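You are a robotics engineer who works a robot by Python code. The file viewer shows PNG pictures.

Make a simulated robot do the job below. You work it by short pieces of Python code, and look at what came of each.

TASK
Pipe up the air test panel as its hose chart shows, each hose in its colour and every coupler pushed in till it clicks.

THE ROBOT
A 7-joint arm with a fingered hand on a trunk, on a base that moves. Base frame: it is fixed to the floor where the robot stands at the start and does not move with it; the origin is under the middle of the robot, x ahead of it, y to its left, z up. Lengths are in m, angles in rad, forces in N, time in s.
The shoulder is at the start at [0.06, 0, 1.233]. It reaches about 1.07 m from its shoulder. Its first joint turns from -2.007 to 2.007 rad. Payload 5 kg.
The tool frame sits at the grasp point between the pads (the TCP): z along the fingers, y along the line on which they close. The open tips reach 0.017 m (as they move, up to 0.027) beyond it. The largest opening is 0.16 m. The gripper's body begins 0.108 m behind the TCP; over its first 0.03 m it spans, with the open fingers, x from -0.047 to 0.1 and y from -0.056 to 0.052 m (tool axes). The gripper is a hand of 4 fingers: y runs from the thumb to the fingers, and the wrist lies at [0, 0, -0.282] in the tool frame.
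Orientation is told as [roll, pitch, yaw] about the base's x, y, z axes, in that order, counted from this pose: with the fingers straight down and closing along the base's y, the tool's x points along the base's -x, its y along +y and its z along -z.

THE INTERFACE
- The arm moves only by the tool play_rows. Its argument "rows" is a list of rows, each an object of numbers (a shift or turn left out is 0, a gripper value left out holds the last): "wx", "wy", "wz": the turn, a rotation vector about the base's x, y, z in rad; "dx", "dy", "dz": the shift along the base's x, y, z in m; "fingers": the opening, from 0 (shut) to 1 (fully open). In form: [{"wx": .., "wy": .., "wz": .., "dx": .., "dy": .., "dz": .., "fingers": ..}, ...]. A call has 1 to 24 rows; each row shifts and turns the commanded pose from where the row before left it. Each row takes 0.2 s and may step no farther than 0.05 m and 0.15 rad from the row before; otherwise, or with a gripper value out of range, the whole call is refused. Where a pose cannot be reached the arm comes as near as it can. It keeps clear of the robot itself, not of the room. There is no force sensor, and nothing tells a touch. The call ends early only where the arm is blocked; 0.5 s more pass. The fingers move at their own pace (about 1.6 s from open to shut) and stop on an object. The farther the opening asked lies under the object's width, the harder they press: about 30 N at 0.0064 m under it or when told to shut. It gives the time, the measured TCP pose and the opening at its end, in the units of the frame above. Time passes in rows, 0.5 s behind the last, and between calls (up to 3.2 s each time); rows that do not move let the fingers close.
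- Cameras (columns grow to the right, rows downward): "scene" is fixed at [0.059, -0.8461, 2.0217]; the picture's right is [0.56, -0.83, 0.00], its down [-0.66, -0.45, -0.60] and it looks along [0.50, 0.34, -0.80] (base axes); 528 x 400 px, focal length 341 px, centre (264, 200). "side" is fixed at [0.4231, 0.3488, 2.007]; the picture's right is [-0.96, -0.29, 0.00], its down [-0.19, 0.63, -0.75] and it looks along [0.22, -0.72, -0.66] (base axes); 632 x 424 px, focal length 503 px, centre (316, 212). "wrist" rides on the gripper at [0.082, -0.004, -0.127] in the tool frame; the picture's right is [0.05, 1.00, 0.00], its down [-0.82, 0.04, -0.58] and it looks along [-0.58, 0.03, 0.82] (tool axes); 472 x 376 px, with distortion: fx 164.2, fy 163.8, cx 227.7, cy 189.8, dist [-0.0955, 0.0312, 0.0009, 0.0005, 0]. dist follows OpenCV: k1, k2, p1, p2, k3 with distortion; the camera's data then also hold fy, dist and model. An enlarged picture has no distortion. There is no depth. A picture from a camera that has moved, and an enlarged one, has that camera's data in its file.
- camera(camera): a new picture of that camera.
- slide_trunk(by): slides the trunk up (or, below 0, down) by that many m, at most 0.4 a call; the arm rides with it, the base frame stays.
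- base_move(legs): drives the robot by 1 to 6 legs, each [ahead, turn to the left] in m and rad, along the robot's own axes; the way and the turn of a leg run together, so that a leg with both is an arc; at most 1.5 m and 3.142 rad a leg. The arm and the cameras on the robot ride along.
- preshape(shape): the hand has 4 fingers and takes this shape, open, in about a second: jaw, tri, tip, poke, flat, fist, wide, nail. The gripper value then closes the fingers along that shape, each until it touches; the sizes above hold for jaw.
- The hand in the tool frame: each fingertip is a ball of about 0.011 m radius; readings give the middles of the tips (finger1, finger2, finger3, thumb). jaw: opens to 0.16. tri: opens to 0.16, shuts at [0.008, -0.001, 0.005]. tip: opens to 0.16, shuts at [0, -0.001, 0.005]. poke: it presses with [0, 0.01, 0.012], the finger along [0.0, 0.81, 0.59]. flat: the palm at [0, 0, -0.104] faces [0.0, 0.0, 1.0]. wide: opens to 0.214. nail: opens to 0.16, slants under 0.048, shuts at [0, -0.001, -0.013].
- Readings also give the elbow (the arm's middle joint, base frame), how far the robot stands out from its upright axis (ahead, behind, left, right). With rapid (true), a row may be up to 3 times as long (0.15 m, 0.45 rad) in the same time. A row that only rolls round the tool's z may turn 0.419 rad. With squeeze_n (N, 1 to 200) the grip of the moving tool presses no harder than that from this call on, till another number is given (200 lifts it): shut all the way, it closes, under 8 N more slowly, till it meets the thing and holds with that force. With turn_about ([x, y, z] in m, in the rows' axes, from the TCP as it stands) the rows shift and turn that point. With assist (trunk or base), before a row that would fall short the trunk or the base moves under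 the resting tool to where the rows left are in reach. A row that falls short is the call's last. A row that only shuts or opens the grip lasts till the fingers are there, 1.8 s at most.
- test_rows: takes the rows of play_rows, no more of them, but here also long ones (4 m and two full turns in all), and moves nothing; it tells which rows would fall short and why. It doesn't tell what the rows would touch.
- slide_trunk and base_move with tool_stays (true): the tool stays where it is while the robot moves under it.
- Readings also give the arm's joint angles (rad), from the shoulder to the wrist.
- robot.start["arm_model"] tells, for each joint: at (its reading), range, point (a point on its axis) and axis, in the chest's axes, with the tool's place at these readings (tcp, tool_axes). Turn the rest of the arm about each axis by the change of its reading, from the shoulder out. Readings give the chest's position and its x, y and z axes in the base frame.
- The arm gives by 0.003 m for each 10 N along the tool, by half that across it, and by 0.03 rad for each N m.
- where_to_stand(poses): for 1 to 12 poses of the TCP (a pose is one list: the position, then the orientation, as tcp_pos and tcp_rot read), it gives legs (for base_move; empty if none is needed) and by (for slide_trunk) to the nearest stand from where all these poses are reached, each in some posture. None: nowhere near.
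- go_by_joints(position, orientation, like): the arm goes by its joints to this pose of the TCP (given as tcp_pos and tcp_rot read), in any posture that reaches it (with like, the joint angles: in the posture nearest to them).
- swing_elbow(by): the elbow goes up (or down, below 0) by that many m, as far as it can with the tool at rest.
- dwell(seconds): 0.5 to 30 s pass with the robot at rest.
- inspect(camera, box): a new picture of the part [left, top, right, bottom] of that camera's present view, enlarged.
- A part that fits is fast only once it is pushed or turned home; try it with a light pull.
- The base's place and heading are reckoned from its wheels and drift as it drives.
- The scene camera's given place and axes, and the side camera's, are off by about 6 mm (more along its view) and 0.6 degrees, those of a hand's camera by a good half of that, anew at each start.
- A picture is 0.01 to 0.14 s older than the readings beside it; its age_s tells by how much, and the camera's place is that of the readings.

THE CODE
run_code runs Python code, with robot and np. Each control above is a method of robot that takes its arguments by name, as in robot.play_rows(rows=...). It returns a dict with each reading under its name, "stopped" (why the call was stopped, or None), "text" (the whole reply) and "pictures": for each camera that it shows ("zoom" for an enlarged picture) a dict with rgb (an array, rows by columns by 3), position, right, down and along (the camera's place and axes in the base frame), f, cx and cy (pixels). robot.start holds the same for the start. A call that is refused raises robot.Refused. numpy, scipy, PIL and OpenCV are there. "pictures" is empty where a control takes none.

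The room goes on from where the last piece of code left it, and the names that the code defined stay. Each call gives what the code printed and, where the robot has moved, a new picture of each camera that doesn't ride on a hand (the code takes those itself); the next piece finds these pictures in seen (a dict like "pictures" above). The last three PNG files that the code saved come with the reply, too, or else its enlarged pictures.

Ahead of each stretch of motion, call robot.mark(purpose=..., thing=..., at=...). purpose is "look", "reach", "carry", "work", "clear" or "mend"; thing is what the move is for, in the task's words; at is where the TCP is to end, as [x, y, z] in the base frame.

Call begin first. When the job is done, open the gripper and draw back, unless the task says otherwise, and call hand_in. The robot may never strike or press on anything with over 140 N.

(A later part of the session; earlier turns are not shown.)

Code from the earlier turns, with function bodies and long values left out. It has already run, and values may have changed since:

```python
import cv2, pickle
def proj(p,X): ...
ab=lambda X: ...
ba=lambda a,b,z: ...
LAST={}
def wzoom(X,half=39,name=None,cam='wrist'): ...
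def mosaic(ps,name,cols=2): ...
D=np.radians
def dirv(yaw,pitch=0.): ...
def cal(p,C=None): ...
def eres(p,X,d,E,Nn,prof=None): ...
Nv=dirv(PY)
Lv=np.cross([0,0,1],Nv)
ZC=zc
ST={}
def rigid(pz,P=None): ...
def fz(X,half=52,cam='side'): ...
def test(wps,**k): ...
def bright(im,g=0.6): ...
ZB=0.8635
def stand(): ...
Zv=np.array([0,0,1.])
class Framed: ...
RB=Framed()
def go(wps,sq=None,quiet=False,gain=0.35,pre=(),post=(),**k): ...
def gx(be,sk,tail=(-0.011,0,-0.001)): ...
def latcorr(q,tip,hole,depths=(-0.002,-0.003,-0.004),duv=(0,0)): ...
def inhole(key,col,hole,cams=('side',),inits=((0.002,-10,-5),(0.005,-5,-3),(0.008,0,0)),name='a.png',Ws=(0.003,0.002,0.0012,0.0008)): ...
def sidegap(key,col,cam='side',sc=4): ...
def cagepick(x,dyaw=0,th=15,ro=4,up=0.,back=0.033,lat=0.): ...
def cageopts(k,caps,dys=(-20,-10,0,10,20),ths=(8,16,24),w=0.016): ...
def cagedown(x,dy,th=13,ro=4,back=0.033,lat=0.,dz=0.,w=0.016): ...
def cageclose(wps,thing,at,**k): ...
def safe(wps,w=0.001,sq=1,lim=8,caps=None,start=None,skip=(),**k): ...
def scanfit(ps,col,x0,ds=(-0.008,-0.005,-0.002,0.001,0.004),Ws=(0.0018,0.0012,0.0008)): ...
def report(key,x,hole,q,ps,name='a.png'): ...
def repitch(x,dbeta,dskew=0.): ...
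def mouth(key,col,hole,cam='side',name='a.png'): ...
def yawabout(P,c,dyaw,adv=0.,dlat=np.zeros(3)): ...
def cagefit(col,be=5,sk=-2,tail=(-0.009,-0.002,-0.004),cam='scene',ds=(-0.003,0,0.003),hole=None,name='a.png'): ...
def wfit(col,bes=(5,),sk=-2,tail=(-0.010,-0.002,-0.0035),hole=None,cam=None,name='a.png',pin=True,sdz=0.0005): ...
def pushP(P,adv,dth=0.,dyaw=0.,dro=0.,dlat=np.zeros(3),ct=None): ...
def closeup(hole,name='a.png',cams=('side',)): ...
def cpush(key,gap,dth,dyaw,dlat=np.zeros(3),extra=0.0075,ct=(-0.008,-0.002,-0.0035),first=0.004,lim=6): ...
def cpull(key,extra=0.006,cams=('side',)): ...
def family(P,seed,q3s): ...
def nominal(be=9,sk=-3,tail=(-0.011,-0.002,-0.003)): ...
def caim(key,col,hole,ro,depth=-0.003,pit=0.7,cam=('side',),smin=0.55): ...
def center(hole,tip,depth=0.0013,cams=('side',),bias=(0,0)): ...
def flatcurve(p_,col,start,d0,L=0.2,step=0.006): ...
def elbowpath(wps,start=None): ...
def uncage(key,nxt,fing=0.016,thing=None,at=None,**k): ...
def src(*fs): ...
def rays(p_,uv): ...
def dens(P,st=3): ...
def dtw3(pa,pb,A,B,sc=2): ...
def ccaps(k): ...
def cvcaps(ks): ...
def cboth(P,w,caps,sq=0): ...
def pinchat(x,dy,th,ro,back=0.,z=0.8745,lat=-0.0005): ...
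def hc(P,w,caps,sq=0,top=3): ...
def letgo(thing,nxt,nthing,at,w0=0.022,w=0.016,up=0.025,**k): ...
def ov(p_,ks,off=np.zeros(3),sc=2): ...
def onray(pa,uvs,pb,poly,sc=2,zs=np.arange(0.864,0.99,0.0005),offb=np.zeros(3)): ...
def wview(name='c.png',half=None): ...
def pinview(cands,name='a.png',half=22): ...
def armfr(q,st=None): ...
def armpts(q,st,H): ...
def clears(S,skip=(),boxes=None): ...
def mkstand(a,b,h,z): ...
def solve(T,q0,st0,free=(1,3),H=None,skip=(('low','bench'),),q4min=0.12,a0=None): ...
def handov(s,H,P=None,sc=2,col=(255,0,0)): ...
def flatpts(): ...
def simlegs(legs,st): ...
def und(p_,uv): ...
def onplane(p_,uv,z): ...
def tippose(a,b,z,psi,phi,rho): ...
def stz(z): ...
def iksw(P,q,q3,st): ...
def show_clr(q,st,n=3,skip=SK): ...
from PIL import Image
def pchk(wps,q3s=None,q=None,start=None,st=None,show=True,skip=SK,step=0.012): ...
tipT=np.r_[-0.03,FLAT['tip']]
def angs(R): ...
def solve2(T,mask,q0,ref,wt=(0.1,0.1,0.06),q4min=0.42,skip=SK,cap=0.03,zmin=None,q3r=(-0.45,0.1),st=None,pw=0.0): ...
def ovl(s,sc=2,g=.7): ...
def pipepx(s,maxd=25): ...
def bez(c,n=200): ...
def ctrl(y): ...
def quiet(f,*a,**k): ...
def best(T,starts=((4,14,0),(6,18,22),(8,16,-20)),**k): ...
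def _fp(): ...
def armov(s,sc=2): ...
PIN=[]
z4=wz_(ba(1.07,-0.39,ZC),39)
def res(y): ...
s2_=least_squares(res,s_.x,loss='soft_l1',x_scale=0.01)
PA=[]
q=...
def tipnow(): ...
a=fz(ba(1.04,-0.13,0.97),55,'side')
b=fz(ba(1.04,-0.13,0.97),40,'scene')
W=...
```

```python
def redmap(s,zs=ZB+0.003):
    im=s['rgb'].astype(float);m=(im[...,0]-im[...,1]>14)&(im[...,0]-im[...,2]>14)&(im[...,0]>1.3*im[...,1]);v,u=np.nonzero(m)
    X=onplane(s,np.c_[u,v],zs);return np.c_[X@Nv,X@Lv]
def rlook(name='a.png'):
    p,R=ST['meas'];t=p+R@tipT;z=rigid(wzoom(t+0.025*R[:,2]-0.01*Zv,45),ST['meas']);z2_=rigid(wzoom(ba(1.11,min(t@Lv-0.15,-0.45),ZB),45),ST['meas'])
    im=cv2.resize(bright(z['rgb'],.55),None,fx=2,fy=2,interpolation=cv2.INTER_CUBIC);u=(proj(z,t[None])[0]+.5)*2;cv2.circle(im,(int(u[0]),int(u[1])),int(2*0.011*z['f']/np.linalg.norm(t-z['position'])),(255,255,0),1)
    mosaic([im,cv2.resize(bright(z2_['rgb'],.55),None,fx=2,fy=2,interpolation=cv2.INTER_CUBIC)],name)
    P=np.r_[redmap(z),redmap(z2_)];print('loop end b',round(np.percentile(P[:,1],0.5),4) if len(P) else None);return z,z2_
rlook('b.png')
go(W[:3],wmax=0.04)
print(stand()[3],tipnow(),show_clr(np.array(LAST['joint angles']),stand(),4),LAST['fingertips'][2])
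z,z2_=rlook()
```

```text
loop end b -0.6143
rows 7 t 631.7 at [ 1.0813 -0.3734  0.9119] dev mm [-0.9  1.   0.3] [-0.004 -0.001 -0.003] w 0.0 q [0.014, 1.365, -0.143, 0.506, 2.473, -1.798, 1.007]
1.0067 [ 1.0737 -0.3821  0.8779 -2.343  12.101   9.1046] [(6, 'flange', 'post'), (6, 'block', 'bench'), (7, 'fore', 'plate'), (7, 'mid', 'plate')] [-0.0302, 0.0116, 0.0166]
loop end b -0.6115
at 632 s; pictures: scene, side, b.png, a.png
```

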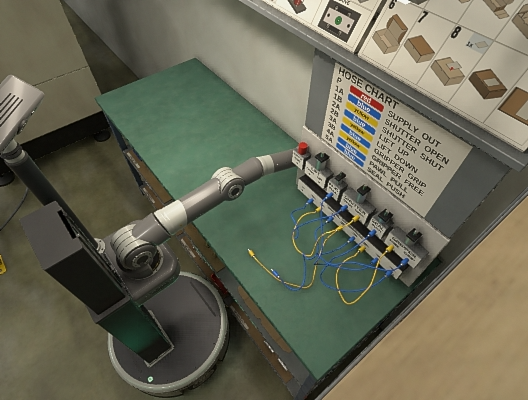

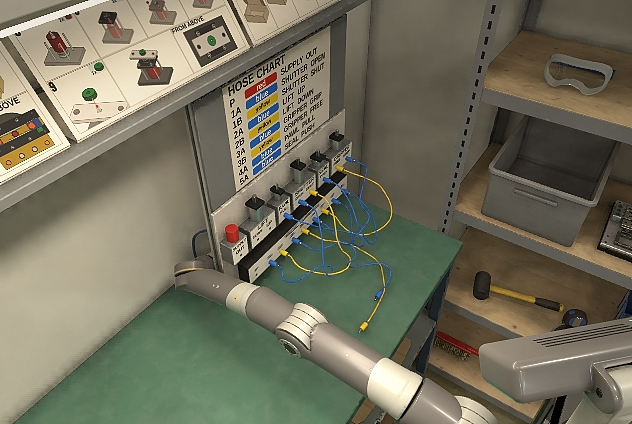

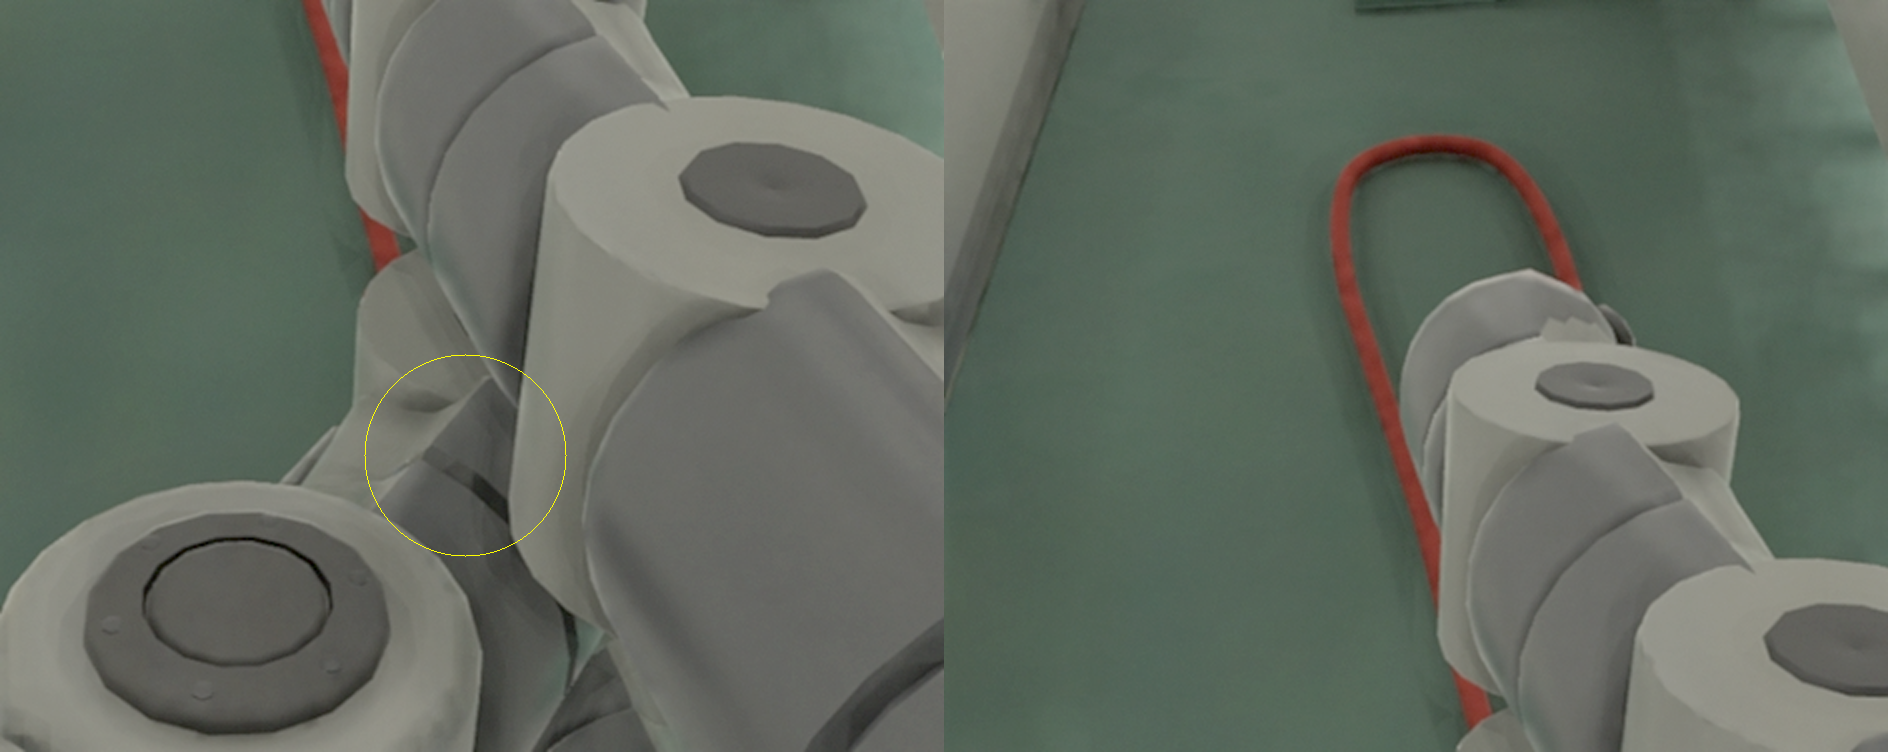

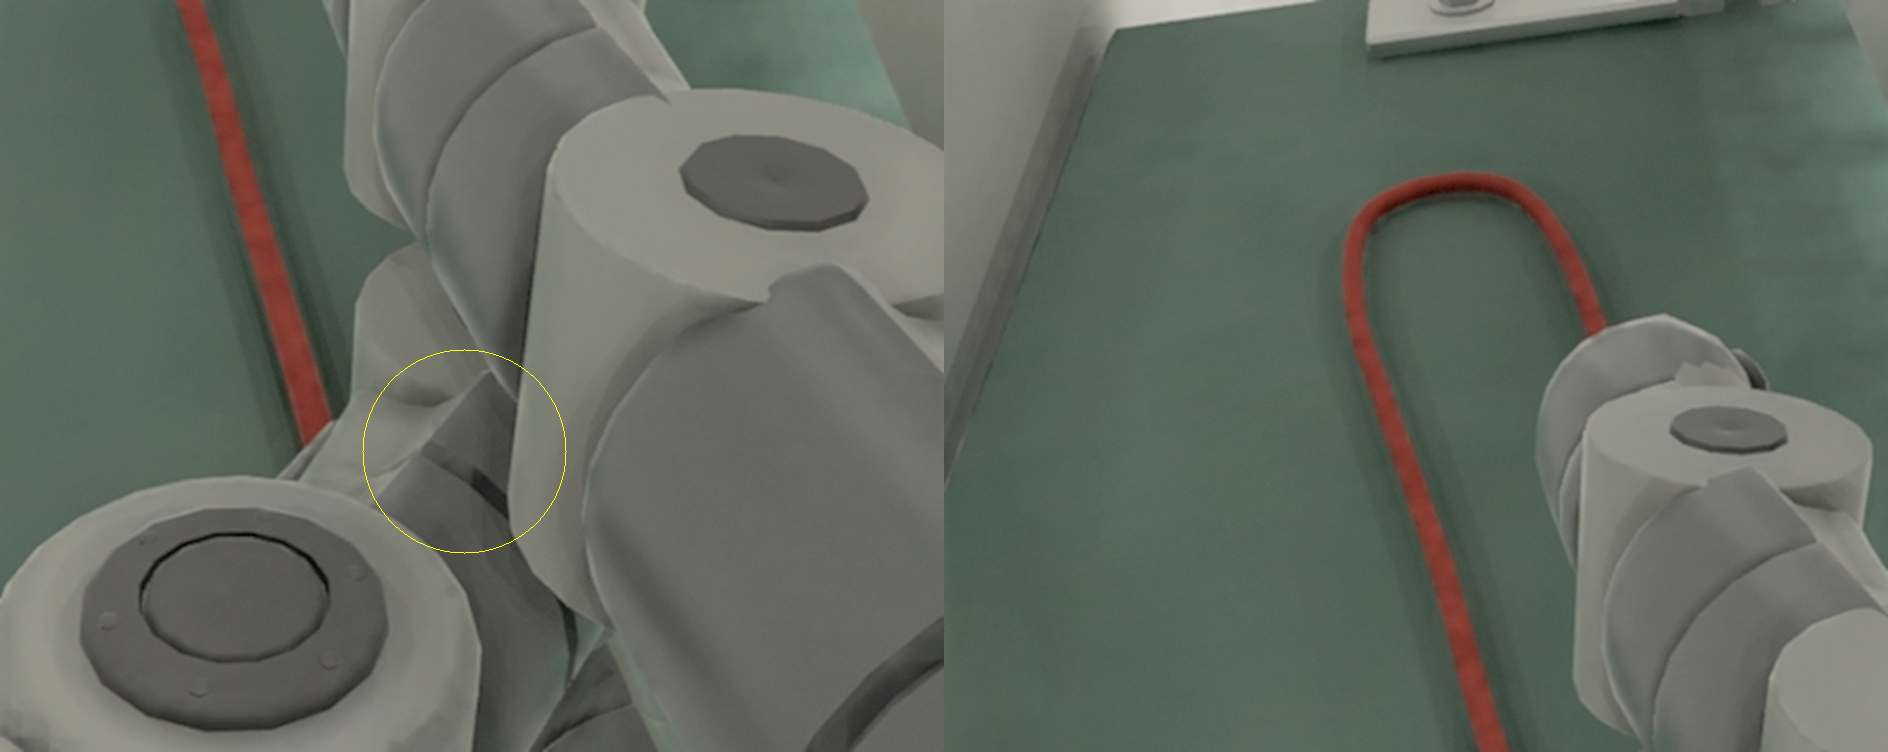

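```python
W=[tippose(1.092,-0.369,0.8768,1,15,9)+(0.007,),tippose(1.112,-0.350,0.8768,4,18,15)+(0.007,)]
pchk(W,step=0.006,show=False)
go(W,wmax=0.04)
print(stand()[3],tipnow(),show_clr(np.array(LAST['joint angles']),stand(),4),LAST['fingertips'][2])
z,z2_=rlook();w=wview('c.png')
```

```text
min [ 1.079 -0.379  0.877] [(7, 'fore', 'plate'), (8, 'block', 'bench')]
rows 8 t 633.7 at [ 1.1153 -0.3441  0.9124] dev mm [ 0.7 -0.7  0.1] [-0.001 -0.002 -0.001] w 0.0 q [0.003, 1.36, -0.093, 0.44, 2.471, -1.703, 0.974]
1.0067 [ 1.1128 -0.3507  0.8769  3.969  18.0025 15.1491] [(12, 'palm', 'pipe'), (13, 'lowk', 'bench'), (13, 'palm', 'post'), (19, 'flange', 'post')] [-0.0302, 0.0116, 0.0166]
loop end b -0.6094
at 634 s; pictures: scene, side, a.png, c.png
```

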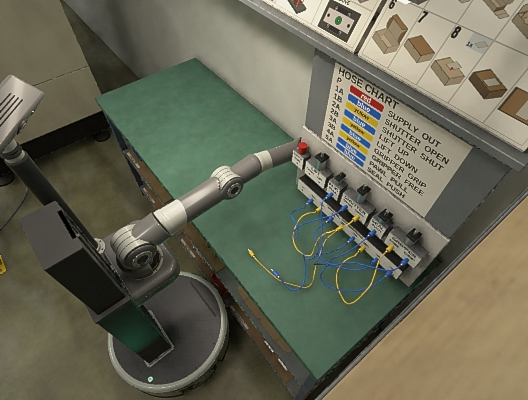

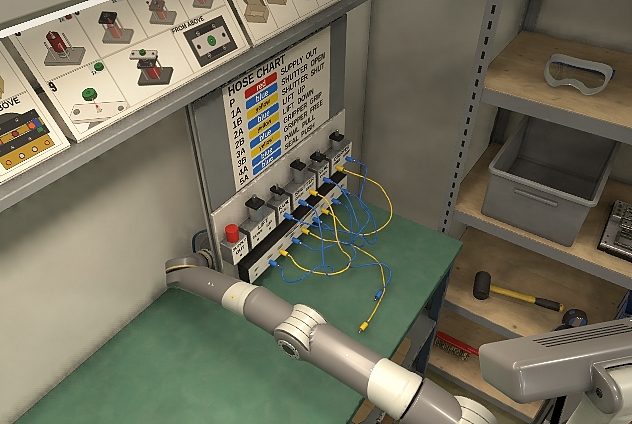

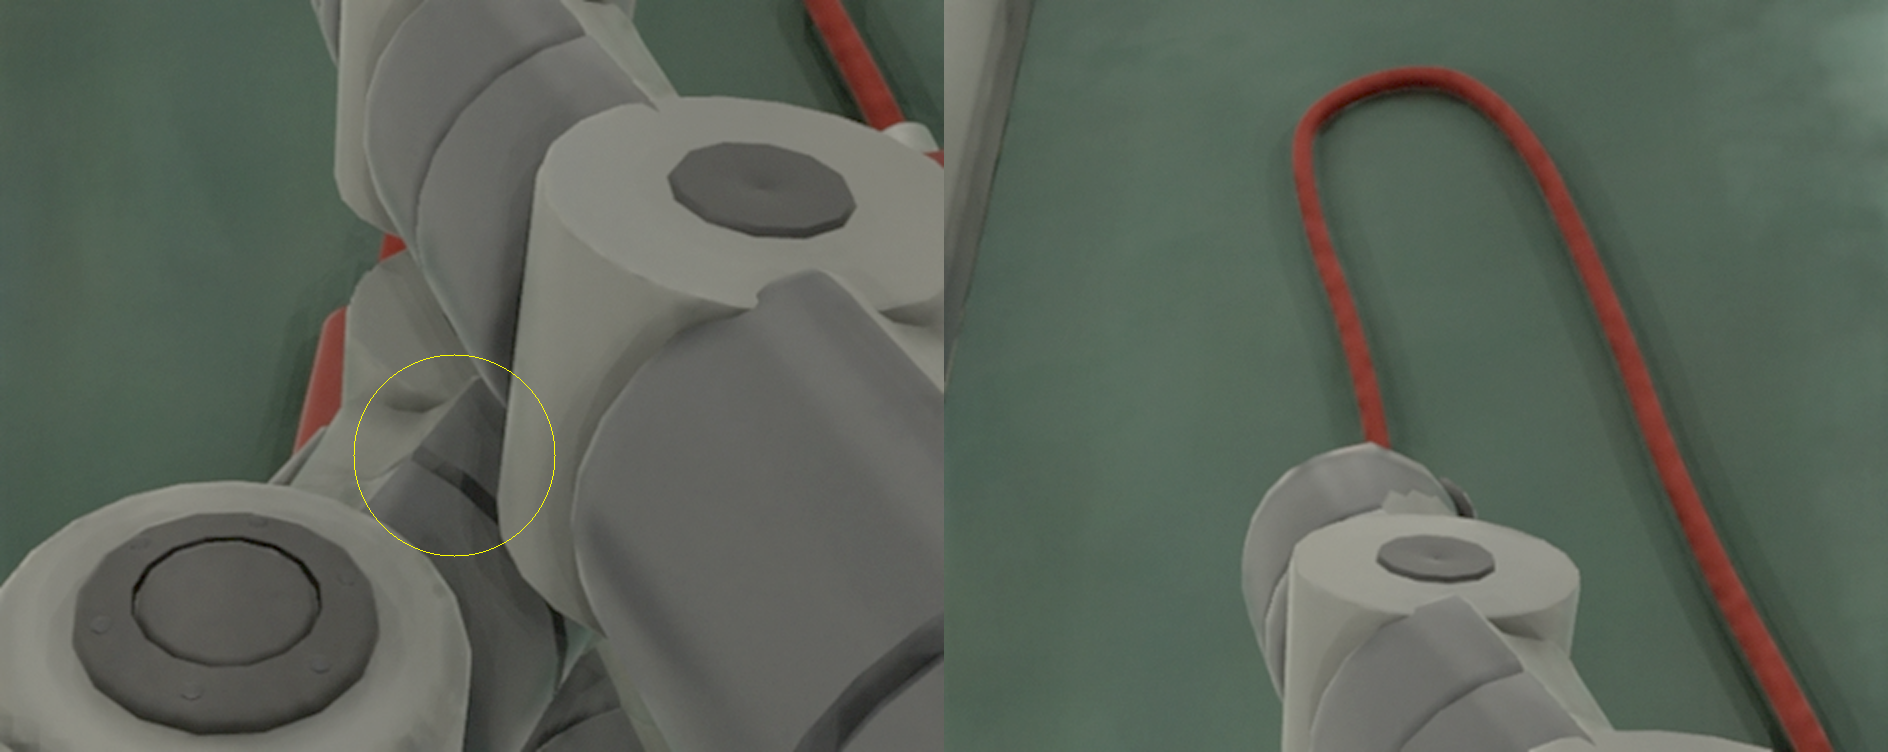

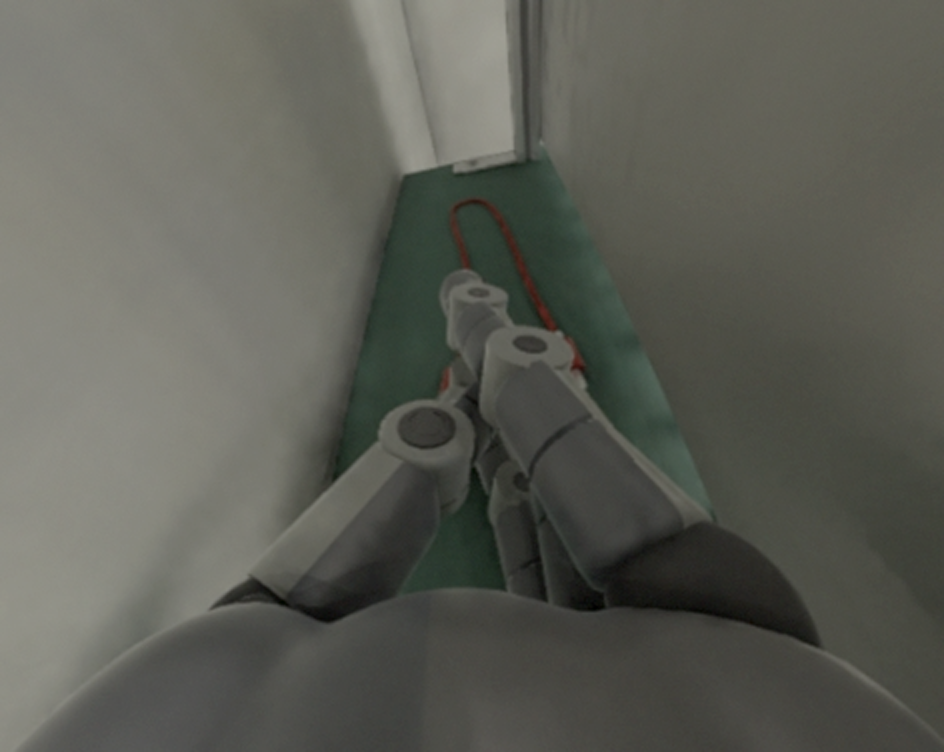

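```python
def gp(s,uv,zz=ZC,sc=2): return np.round([ab(x)[:2] for x in onplane(s,np.array(uv,float)/sc-0.25,zz)],4)
print('edge',gp(z,[(327,316),(295,447),(345,307),(392,247)]))
print('hose',gp(z2_,[(1377-944,440),(1345-944,320),(1302-944,160),(1420-944,78),(1560-944,200),(1680-944,480),(1815-944,750)],ZB+0.0025))
print('R1 tail',gp(z,[(905,135)]));print(ab(z['position']))
zz=rigid(wzoom(ST['meas'][0]+ST['meas'][1]@tipT+0.02*Nv-0.01*Lv,24),ST['meas']);Image.fromarray(cv2.resize(bright(zz['rgb'],.55),None,fx=2,fy=2,interpolation=cv2.INTER_CUBIC)).save('a.png')
```

```text
edge [[ 1.1288 -0.3772]
 [ 1.1322 -0.3584]
 [ 1.1265 -0.3782]
 [ 1.1206 -0.3868]]
hose [[ 1.1142 -0.4845]
 [ 1.1193 -0.5214]
 [ 1.1276 -0.5814]
 [ 1.1028 -0.6052]
 [ 1.0789 -0.5474]
 [ 1.068  -0.4612]
 [ 1.0583 -0.402 ]]
R1 tail [[ 1.0573 -0.3938]]
[ 1.0903 -0.2495  1.0283]
at 634 s; pictures: a.png
```

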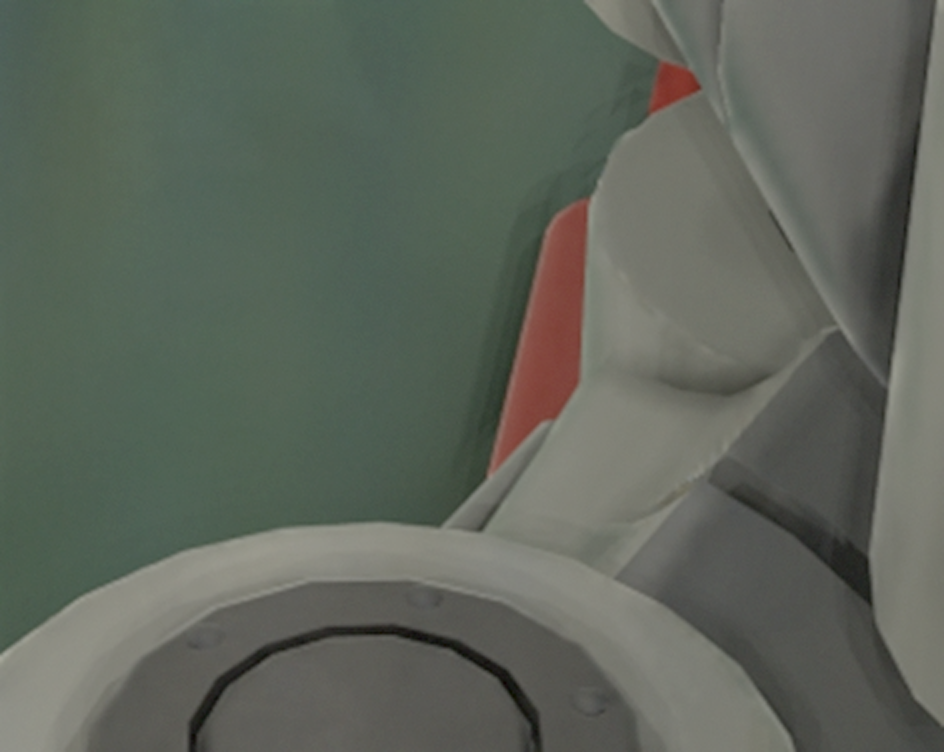

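```python
q=np.array(LAST['joint angles'])
for T,ang in (((1.104,-0.356,0.893),(2,13,15)),((1.121,-0.381,0.894),(7,11,13)),((1.121,-0.381,0.887),(7,11,13)),((1.127,-0.345,0.887),(7,11,13)),((1.133,-0.313,0.887),(8,11,13)),((1.138,-0.28,0.887),(10,12,12)),((1.141,-0.25,0.887),(12,13,12))):
    q,t=solve2(T,(1,1,1),q,np.array(ang,float),wt=(0.3,0.3,0.2),q4min=0.33,q3r=(-0.16,-0.08),cap=0.022)
W=[tippose(1.108,-0.352,0.880,3.5,17,15)+(0.005,),tippose(1.103,-0.358,0.893,2,13.5,15)+(0.007,)]
pchk(W,step=0.004,show=False)
```

```text
clr 11.4 tip [ 1.104 -0.356  0.893] ang [ 1.6 12.5 15.2] q [-0.    1.43 -0.12  0.33  2.46 -1.8   1.  ] [(11, 'palm', 'post'), (11, 'palm', 'pipe'), (20, 'flange', 'post'), (20, 'cam', 'pipe')]
clr 12.5 tip [ 1.121 -0.381  0.894] ang [ 6.8  7.  13.3] q [ 0.    1.37 -0.16  0.51  2.29 -1.63  1.01] [(13, 'fore', 'plate'), (13, 'block', 'bench'), (13, 'flange', 'post'), (17, 'fore', 'post')]
clr 10.3 tip [ 1.121 -0.381  0.887] ang [ 6.8  8.9 14.1] q [ 0.    1.37 -0.16  0.51  2.31 -1.62  1.01] [(10, 'fore', 'plate'), (10, 'block', 'bench'), (12, 'flange', 'post'), (15, 'fore', 'post')]
clr 11.7 tip [ 1.127 -0.345  0.887] ang [ 6.5 10.  13.8] q [-0.02  1.45 -0.12  0.33  2.37 -1.72  0.95] [(12, 'palm', 'post'), (12, 'palm', 'pipe'), (12, 'cam', 'pipe'), (13, 'block', 'bench')]
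clr 10.0 tip [ 1.133 -0.313  0.887] ang [ 8.2  9.2 12.1] q [-0.05  1.46 -0.08  0.33  2.33 -1.74  0.95] [(10, 'cam', 'pipe'), (10, 'palm', 'post'), (10, 'block', 'bench'), (10, 'palm', 'bolt')]
clr 16.1 tip [ 1.138 -0.28   0.887] ang [10.1 13.4  7.7] q [-0.09  1.43 -0.08  0.33  2.4  -1.73  0.83] [(16, 'palm', 'post'), (16, 'thumb', 'pipe'), (16, 'block', 'foot'), (18, 'block', 'bench')]
clr 20.5 tip [ 1.141 -0.25   0.887] ang [11.8 16.2  8.1] q [-0.13  1.38 -0.15  0.39  2.49 -1.7   0.82] [(20, 'palm', 'post'), (20, 'lowk', 'bolt'), (20, 'thumb', 'wall'), (22, 'palm', 'wall')]
min [ 1.103 -0.358  0.893] [(12, 'palm', 'pipe'), (12, 'palm', 'post')]
at 634 s; pictures: none, as the robot has not moved
```

```python
go(W,wmax=0.04)
print(stand()[3],tipnow(),show_clr(np.array(LAST['joint angles']),stand(),4))
zz=rigid(wzoom(ba(1.122,-0.38,ZC),30),ST['meas']);Image.fromarray(cv2.resize(bright(zz['rgb'],.55),None,fx=2,fy=2,interpolation=cv2.INTER_CUBIC)).save('a.png')
print(zz['f'],ab(zz['position']));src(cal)
```

```text
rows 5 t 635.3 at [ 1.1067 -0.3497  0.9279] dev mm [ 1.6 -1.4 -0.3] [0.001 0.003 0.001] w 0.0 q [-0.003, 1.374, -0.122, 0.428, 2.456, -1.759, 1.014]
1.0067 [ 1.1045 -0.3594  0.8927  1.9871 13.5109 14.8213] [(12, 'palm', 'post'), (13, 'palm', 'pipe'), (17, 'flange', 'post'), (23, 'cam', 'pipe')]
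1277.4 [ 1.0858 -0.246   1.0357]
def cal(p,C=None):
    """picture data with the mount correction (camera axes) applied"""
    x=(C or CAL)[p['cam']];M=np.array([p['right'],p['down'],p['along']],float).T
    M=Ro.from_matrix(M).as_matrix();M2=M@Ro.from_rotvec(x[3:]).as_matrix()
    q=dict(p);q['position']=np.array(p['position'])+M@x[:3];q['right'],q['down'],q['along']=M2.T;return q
at 635 s; pictures: scene, side, a.png
```

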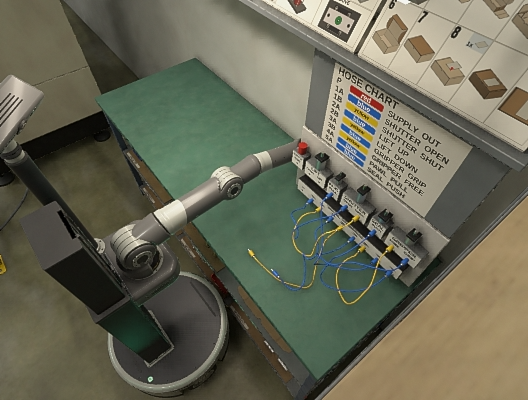

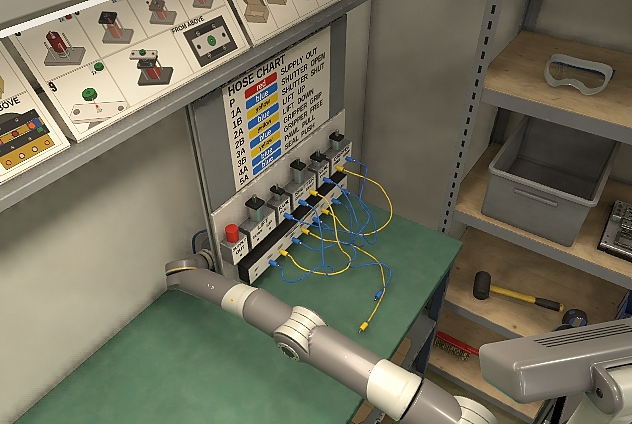

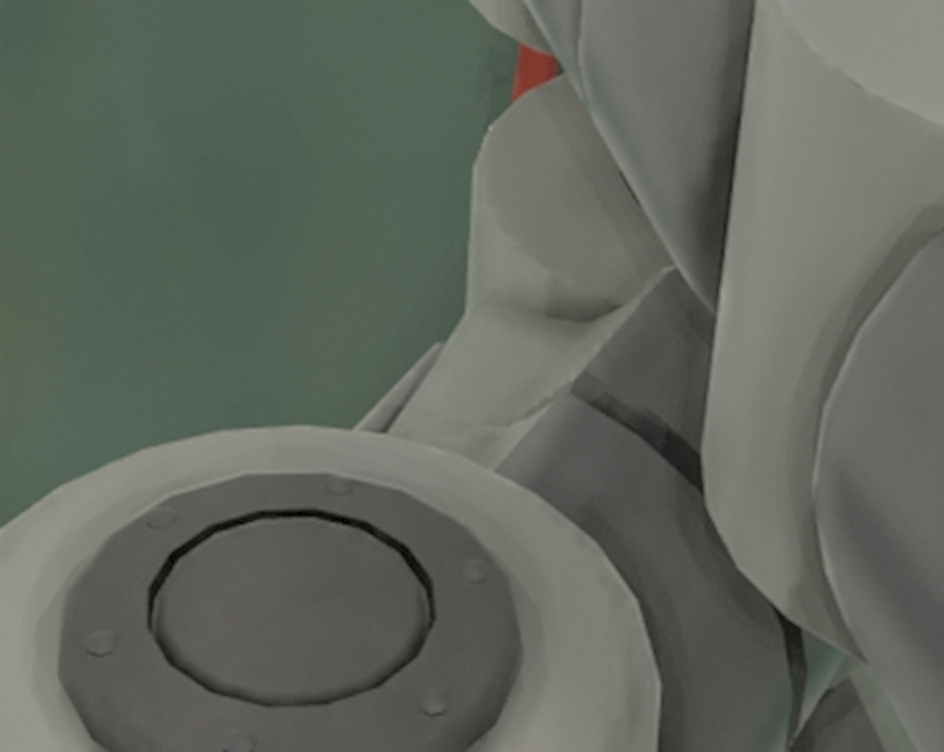

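```python
print('window',gp(zz,[(538,60),(533,85)],ZB+0.004))
z,z2_=rlook('b.png');w=wview('c.png')
P=redmap(z2_)
for b_ in np.arange(-0.58,-0.39,0.02):
    k=np.abs(P[:,1]-b_)<0.003;aa=P[k,0];print(round(b_,2),np.round(aa[aa>1.088].mean(),4) if (aa>1.088).any() else None,np.round(aa[aa<1.088].mean(),4) if (aa<1.088).any() else None)
P=redmap(z4);print('before')
for b_ in np.arange(-0.52,-0.39,0.02):
    k=np.abs(P[:,1]-b_)<0.003;aa=P[k,0];print(round(b_,2),np.round(aa[aa>1.083].mean(),4) if (aa>1.083).any() else None,np.round(aa[aa<1.083].mean(),4) if (aa<1.083).any() else None)
```

```text
window [[ 1.1152 -0.4201]
 [ 1.1158 -0.4168]]
loop end b -0.6111
-0.58 1.121 1.0859
-0.56 1.1259 1.0813
-0.54 1.1226 1.0783
-0.52 None 1.0755
-0.5 None 1.0731
-0.48 None 1.0705
-0.46 None 1.0688
-0.44 None 1.066
-0.42 1.1159 None
-0.4 None None
before
-0.52 1.1156 1.075
-0.5 1.1112 1.0725
-0.48 1.1071 1.0704
-0.46 1.1034 1.0681
-0.44 1.1 1.0648
-0.42 1.0956 1.0606
-0.4 1.0918 1.053
at 635 s; pictures: b.png, c.png
```

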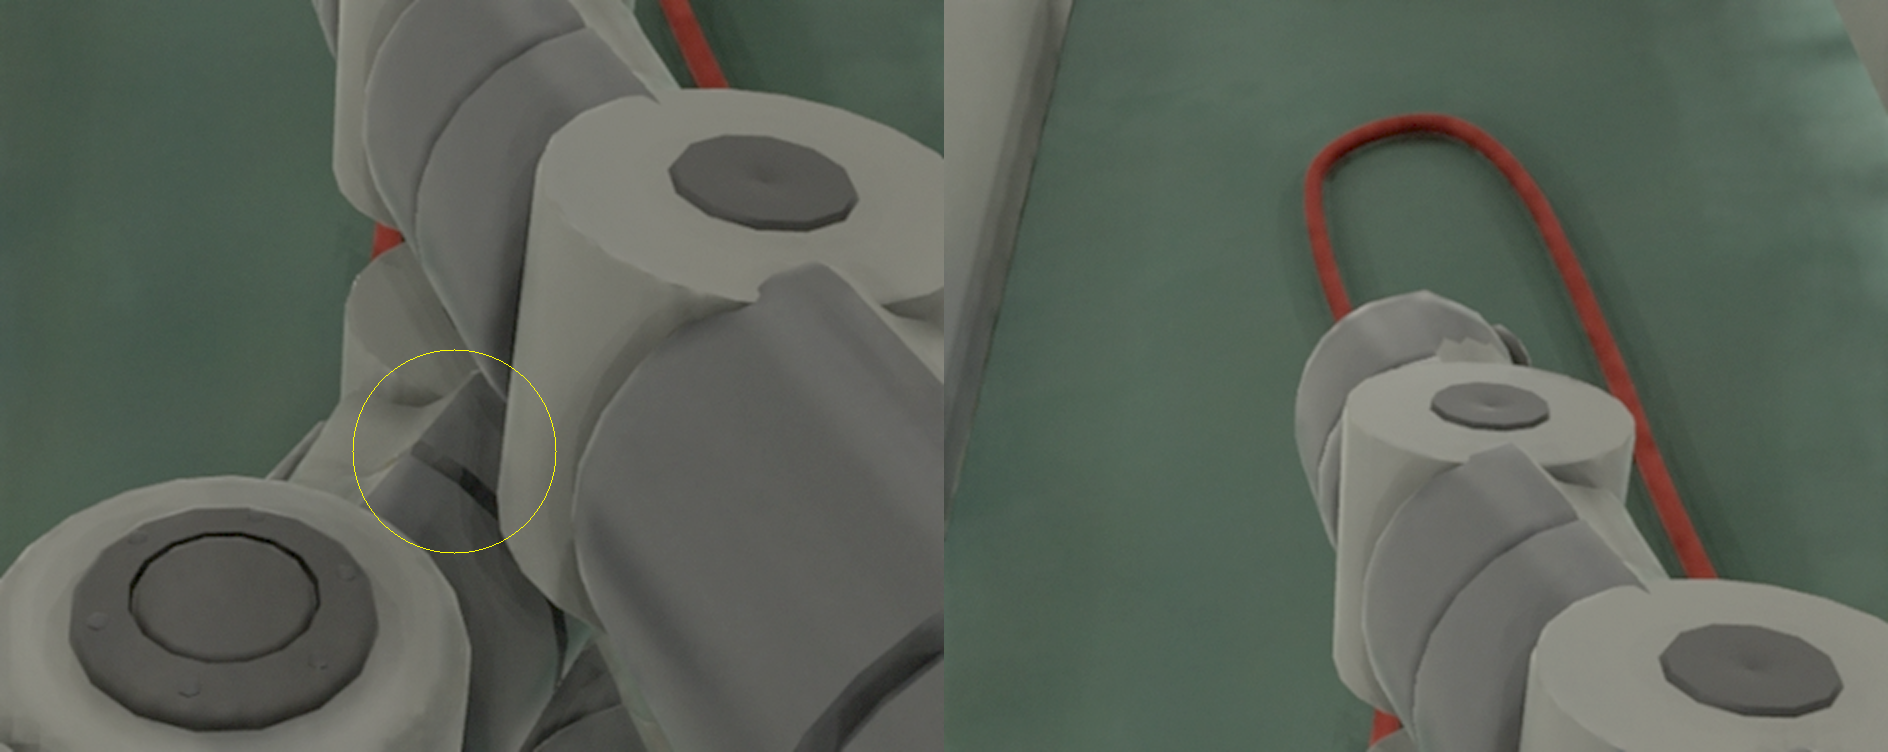

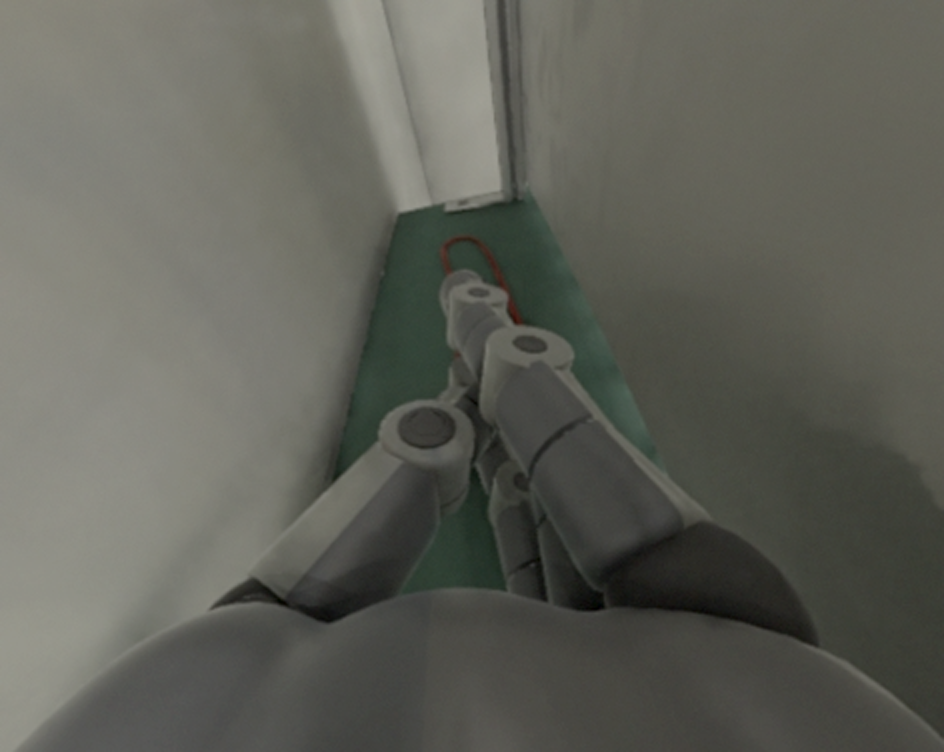

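```python
def drawsl(s,a,b,hd,sc=2,g=.55,im=None):
    im=cv2.resize(bright(s['rgb'],g),None,fx=sc,fy=sc,interpolation=cv2.INTER_CUBIC) if im is None else im
    d=Lv*np.cos(D(hd))+Nv*np.sin(D(hd));e=np.cross(d,Zv);c=ba(a,b,ZC)
    for t,r_ in((-0.0115,0.0076),(0.0115,0.0076),(0.0235,0.003),(-0.017,0.004)):
        X=np.array([c+t*d+r_*(np.cos(u)*e+np.sin(u)*Zv) for u in np.linspace(0,2*np.pi,25)]);cv2.polylines(im,[((proj(s,X)+.5)*sc).astype(np.int32)],False,(255,255,0),1)
    return im
Image.fromarray(drawsl(zz,1.123,-0.365,10)).save('a.png')
# occlusion mask of the hand in the plain wrist picture -> visibility of the sleeve for candidate poses
im=w['rgb'].astype(float);hand=np.zeros(im.shape[:2],np.uint8)
cv2.fillPoly(hand,[(np.array([(440,300),(447,275),(470,268),(508,292),(510,325),(560,328),(577,355),(575,375),(600,405),(690,515),(760,540),(944,740),(944,752),(0,752),(0,740),(210,600),(250,570),(378,445),(385,415),(437,398),(450,378),(450,360),(456,354),(447,343),(447,315)])/2).astype(np.int32)],255)
cv2.fillPoly(hand,[(np.array([(410,590),(438,522),(466,505),(472,462),(490,490),(490,520),(503,590)])/2).astype(np.int32)],0)
Kw=np.array([[164.2,0,227.7],[0,163.8,189.8],[0,0,1]]);dw=np.array([-0.0955,0.0312,0.0009,0.0005,0])
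def visf(P,X):
    c=rigid(dict(w),P);M=np.array([c['right'],c['down'],c['along']]);uv=cv2.projectPoints(((X-c['position'])@M.T)[:,None],np.zeros(3),np.zeros(3),Kw,dw)[0][:,0].round().astype(int)
    return np.mean(hand[uv[:,1].clip(0,375),uv[:,0].clip(0,471)]==0)
def slpts(a,b,hd):
    d=Lv*np.cos(D(hd))+Nv*np.sin(D(hd));e=np.cross(d,Zv);return np.array([ba(a,b,ZC)+t*d+u*e for t in np.linspace(-0.016,0.012,8) for u in np.linspace(-0.007,0.007,5)])
X=slpts(1.123,-0.365,10)
for T in((1.103,-0.358,0.893,2,13.5,15),(1.098,-0.358,0.880,1,16,15),(1.10,-0.35,0.882,1,18,20),(1.105,-0.345,0.886,3,20,22),(1.14,-0.37,0.893,11,9,14),(1.15,-0.36,0.893,13,9,5),(1.128,-0.335,0.893,7,8,13),(1.095,-0.36,0.893,0,14,22)):
    print(T,round(visf(tippose(*T),X),2))
```

```text
(1.103, -0.358, 0.893, 2, 13.5, 15) 0.0
(1.098, -0.358, 0.88, 1, 16, 15) 0.45
(1.1, -0.35, 0.882, 1, 18, 20) 0.5
(1.105, -0.345, 0.886, 3, 20, 22) 0.3
(1.14, -0.37, 0.893, 11, 9, 14) 0.0
(1.15, -0.36, 0.893, 13, 9, 5) 0.0
(1.128, -0.335, 0.893, 7, 8, 13) 0.0
(1.095, -0.36, 0.893, 0, 14, 22) 0.0
at 635 s; pictures: a.png
```

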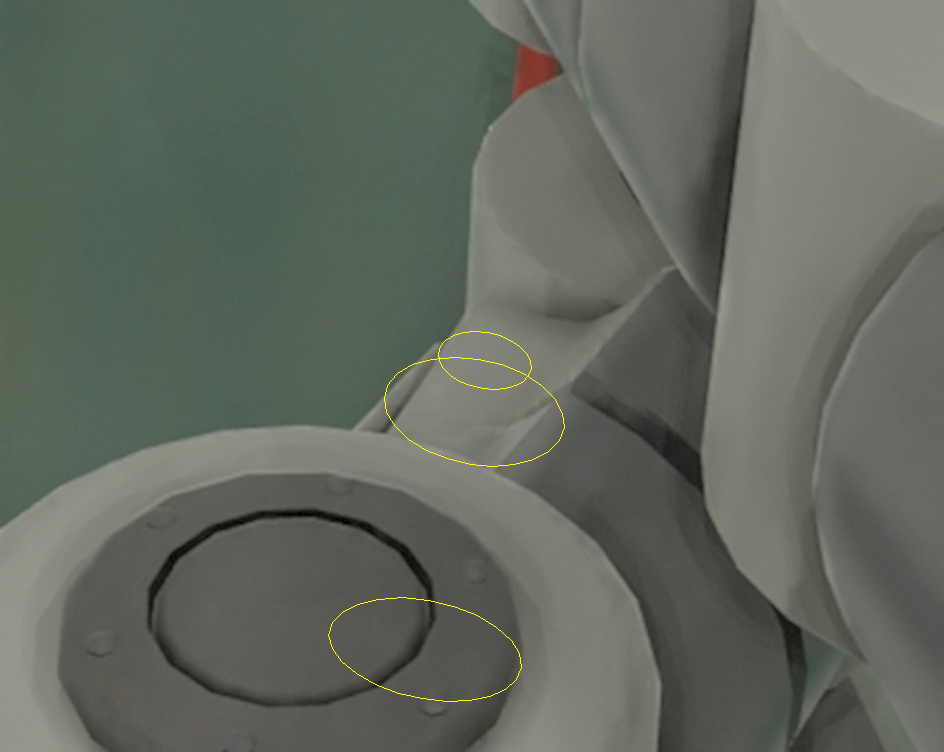

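```python
RB.mark(purpose='look',thing='red hose coupler',at=[float(v) for v in tippose(1.094,-0.352,0.879,0,20,18)[0]])
q,t=solve2((1.094,-0.352,0.879),(1,1,1),np.array(LAST['joint angles']),np.array([0,20,18.]),wt=(0.3,0.2,0.2),q4min=0.33,q3r=(-0.16,-0.08),cap=0.022)
print(visf(tippose(*t),slpts(1.121,-0.365,8)),visf(tippose(*t),slpts(1.114,-0.365,3)))
W=[tippose(1.096,-0.354,0.889,0.3,16,17)+(0.007,),tippose(*t)+(0.006,)]
pchk(W,step=0.004,show=False)
go(W,wmax=0.05)
print(stand()[3],tipnow(),show_clr(np.array(LAST['joint angles']),stand(),4))
zz=rigid(wzoom(ba(1.122,-0.375,ZC),30),ST['meas']);Image.fromarray(drawsl(zz,1.123,-0.365,10)).save('a.png')
```

```text
clr 13.1 tip [ 1.094 -0.352  0.879] ang [-1.  22.4 19.9] q [ 0.01  1.39 -0.16  0.33  2.68 -1.81  1.04] [(13, 'fore', 'plate'), (13, 'palm', 'post'), (16, 'flange', 'post'), (16, 'lowk', 'bench')]
0.65 0.5
min [ 1.097 -0.355  0.89 ] [(9, 'palm', 'post'), (13, 'palm', 'pipe')]
rows 6 t 637.1 at [ 1.0946 -0.3487  0.9151] dev mm [-0.3  0.7  0.2] [-0.001 -0.007 -0.003] w 0.0 q [0.047, 1.356, 0.051, 0.394, 2.487, -1.834, 1.105]
1.0094 [ 1.0939 -0.3513  0.8792 -1.0323 22.5057 20.3533] [(10, 'palm', 'post'), (12, 'fore', 'plate'), (14, 'flange', 'post'), (16, 'lowk', 'bench')]
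at 637 s; pictures: scene, side, a.png
```

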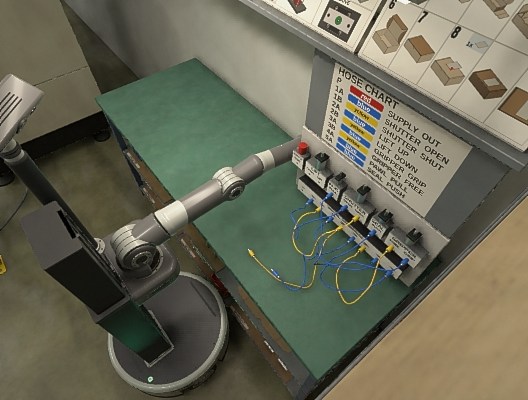

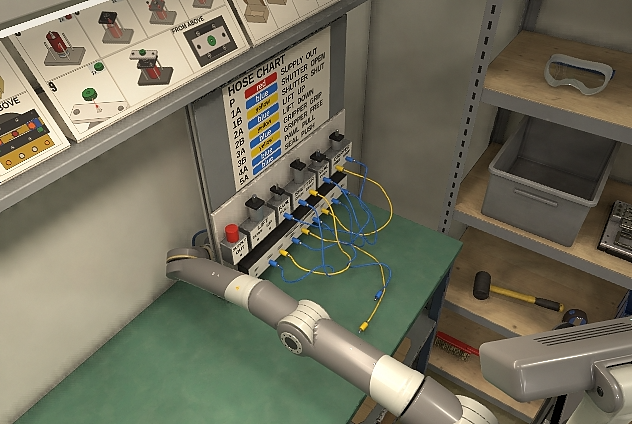

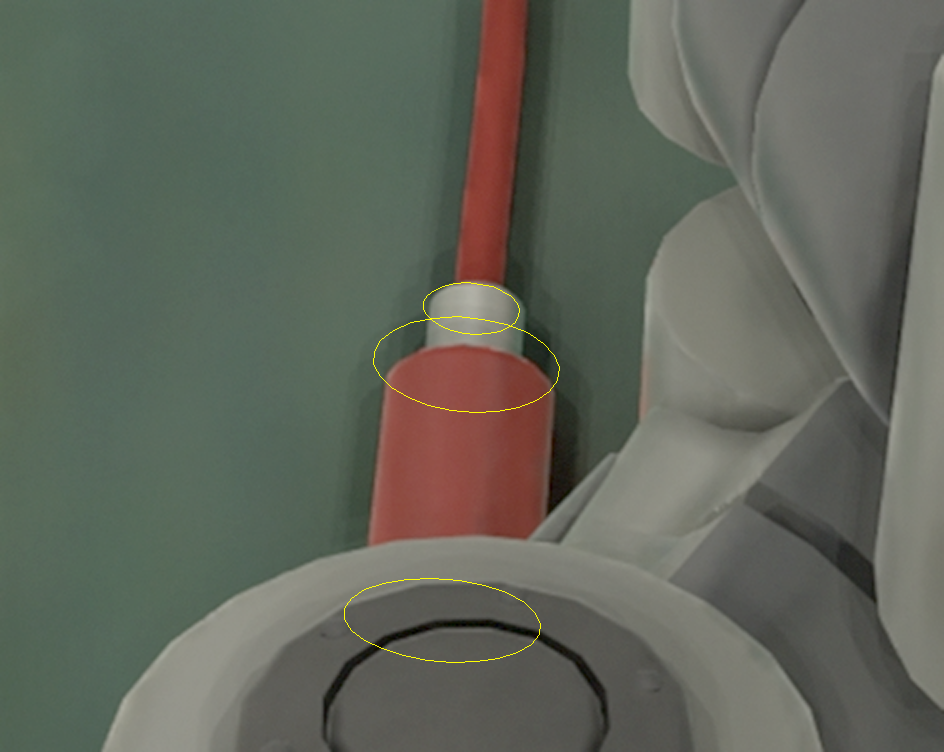

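```python
print('rear centre',gp(zz,[(470,388)]),'edges L',gp(zz,[(385,390),(369,540)]),'R',gp(zz,[(555,400),(547,510)]),'hose',gp(zz,[(481,275),(488,190),(497,90),(505,5)],ZC-0.002))
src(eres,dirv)
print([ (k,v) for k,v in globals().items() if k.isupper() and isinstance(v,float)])
```

```text
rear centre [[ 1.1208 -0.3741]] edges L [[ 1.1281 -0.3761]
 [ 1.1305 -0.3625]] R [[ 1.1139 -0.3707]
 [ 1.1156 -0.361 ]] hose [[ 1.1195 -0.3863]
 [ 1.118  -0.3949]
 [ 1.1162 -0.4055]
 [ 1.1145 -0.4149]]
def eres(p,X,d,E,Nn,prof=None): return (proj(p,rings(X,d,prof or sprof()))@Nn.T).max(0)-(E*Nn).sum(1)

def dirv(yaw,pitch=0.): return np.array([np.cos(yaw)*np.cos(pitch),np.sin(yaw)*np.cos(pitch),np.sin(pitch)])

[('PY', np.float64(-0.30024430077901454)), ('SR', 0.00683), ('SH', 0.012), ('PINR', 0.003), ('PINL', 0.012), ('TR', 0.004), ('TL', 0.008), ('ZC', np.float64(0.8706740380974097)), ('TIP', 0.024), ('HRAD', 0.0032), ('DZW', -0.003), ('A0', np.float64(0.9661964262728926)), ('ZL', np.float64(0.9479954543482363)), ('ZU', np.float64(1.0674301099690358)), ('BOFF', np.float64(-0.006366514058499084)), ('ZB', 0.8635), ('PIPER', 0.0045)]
at 637 s; pictures: none, as the robot has not moved
```

```python
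RB.mark(purpose='reach',thing='red hose coupler',at=[float(v) for v in tippose(1.1204,-0.3766,0.887,7,10,13)[0]])
W=[tippose(1.100,-0.357,0.893,1.5,16,17)+(0.008,),tippose(1.116,-0.373,0.895,6,10,14)+(0.009,),tippose(1.1204,-0.3766,0.8915,7,10,13)+(0.004,)]
pchk(W,step=0.005)
go(W,wmax=0.05)
print(stand()[3],tipnow(),show_clr(np.array(LAST['joint angles']),stand(),4))
```

```text
[ 1.096 -0.353  0.883] [ 0.04  1.37  0.04  0.38  2.46 -1.83  1.07] e0.0000 m0.34 [(12, 'palm', 'post'), (14, 'fore', 'plate')]
[ 1.098 -0.355  0.888] [ 0.04  1.36  0.02  0.41  2.43 -1.81  1.07] e0.0000 m0.38 [(12, 'palm', 'post'), (13, 'palm', 'pipe')]
[ 1.1   -0.357  0.892] [ 0.03  1.35  0.    0.45  2.4  -1.79  1.07] e0.0000 m0.41 [(12, 'palm', 'pipe'), (12, 'palm', 'post')]
[ 1.103 -0.36   0.893] [ 0.03  1.35 -0.01  0.47  2.37 -1.76  1.06] e0.0000 m0.43 [(12, 'palm', 'pipe'), (14, 'palm', 'post')]
[ 1.107 -0.364  0.894] [ 0.02  1.34 -0.03  0.49  2.34 -1.74  1.05] e0.0000 m0.45 [(14, 'palm', 'pipe'), (15, 'flange', 'post')]
[ 1.11  -0.367  0.894] [ 0.02  1.34 -0.04  0.51  2.31 -1.71  1.04] e0.0000 m0.47 [(15, 'flange', 'post'), (15, 'palm', 'pipe')]
[ 1.114 -0.371  0.895] [ 0.02  1.34 -0.06  0.52  2.28 -1.68  1.03] e0.0000 m0.49 [(15, 'flange', 'post'), (16, 'fore', 'plate')]
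[ 1.117 -0.374  0.894] [ 0.02  1.35 -0.06  0.53  2.26 -1.66  1.02] e0.0000 m0.50 [(13, 'flange', 'post'), (14, 'fore', 'plate')]
[ 1.12  -0.377  0.892] [ 0.02  1.35 -0.06  0.53  2.25 -1.64  1.  ] e0.0000 m0.50 [(11, 'fore', 'plate'), (12, 'flange', 'post')]
[ 1.12  -0.377  0.892] [ 0.02  1.35 -0.06  0.53  2.25 -1.64  1.  ] e0.0000 m0.50 [(11, 'fore', 'plate'), (12, 'flange', 'post')]
min [ 1.12  -0.377  0.892] [(11, 'fore', 'plate'), (12, 'flange', 'post')]
rows 9 t 639.4 at [ 1.1237 -0.3652  0.9257] dev mm [ 0.3  0.3 -0.2] [ 0.003 -0.003 -0.002] w 0.0 q [0.026, 1.346, -0.054, 0.536, 2.244, -1.642, 1.009]
1.0094 [ 1.1207 -0.3762  0.8912  6.9165 10.1748 13.1187] [(12, 'fore', 'plate'), (13, 'flange', 'post'), (17, 'block', 'bench'), (18, 'fore', 'post')]
at 639 s; pictures: scene, side
```

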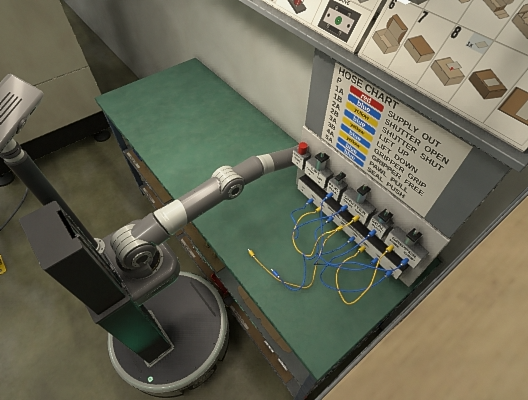

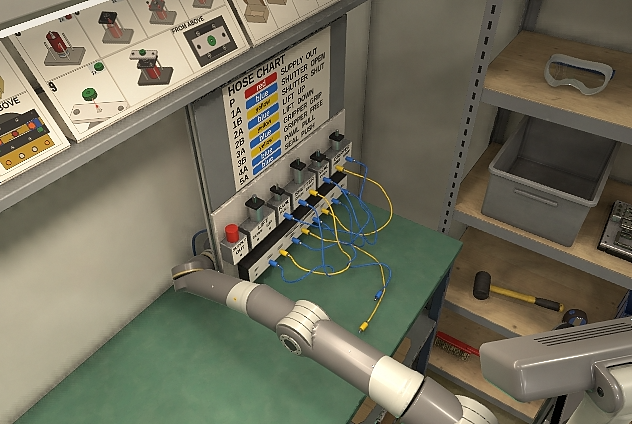

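```python
RB.mark(purpose='work',thing='red hose: press on the coupler and drag it out',at=[float(v) for v in tippose(1.133,-0.31,0.886,8,10,13)[0]])
z,_=rlook('b.png')
go([tippose(1.1204,-0.3766,0.8858,7,10,13)+(0.003,)],gain=0)
print(stand()[3],tipnow(),LAST['fingertips'][2])
z,z2_=rlook()
```

```text
loop end b -0.6095
rows 2 t 640.2 at [ 1.1236 -0.3653  0.92  ] dev mm [ 0.4 -0.3 -0.2] [-0.004  0.004 -0.001] w 0.0 q [0.024, 1.356, -0.056, 0.534, 2.241, -1.646, 1.012]
1.0094 [ 1.1207 -0.377   0.8857  6.8987  9.7464 12.7943] [-0.0302, 0.0116, 0.0166]
loop end b -0.611
at 640 s; pictures: scene, side, b.png, a.png
```

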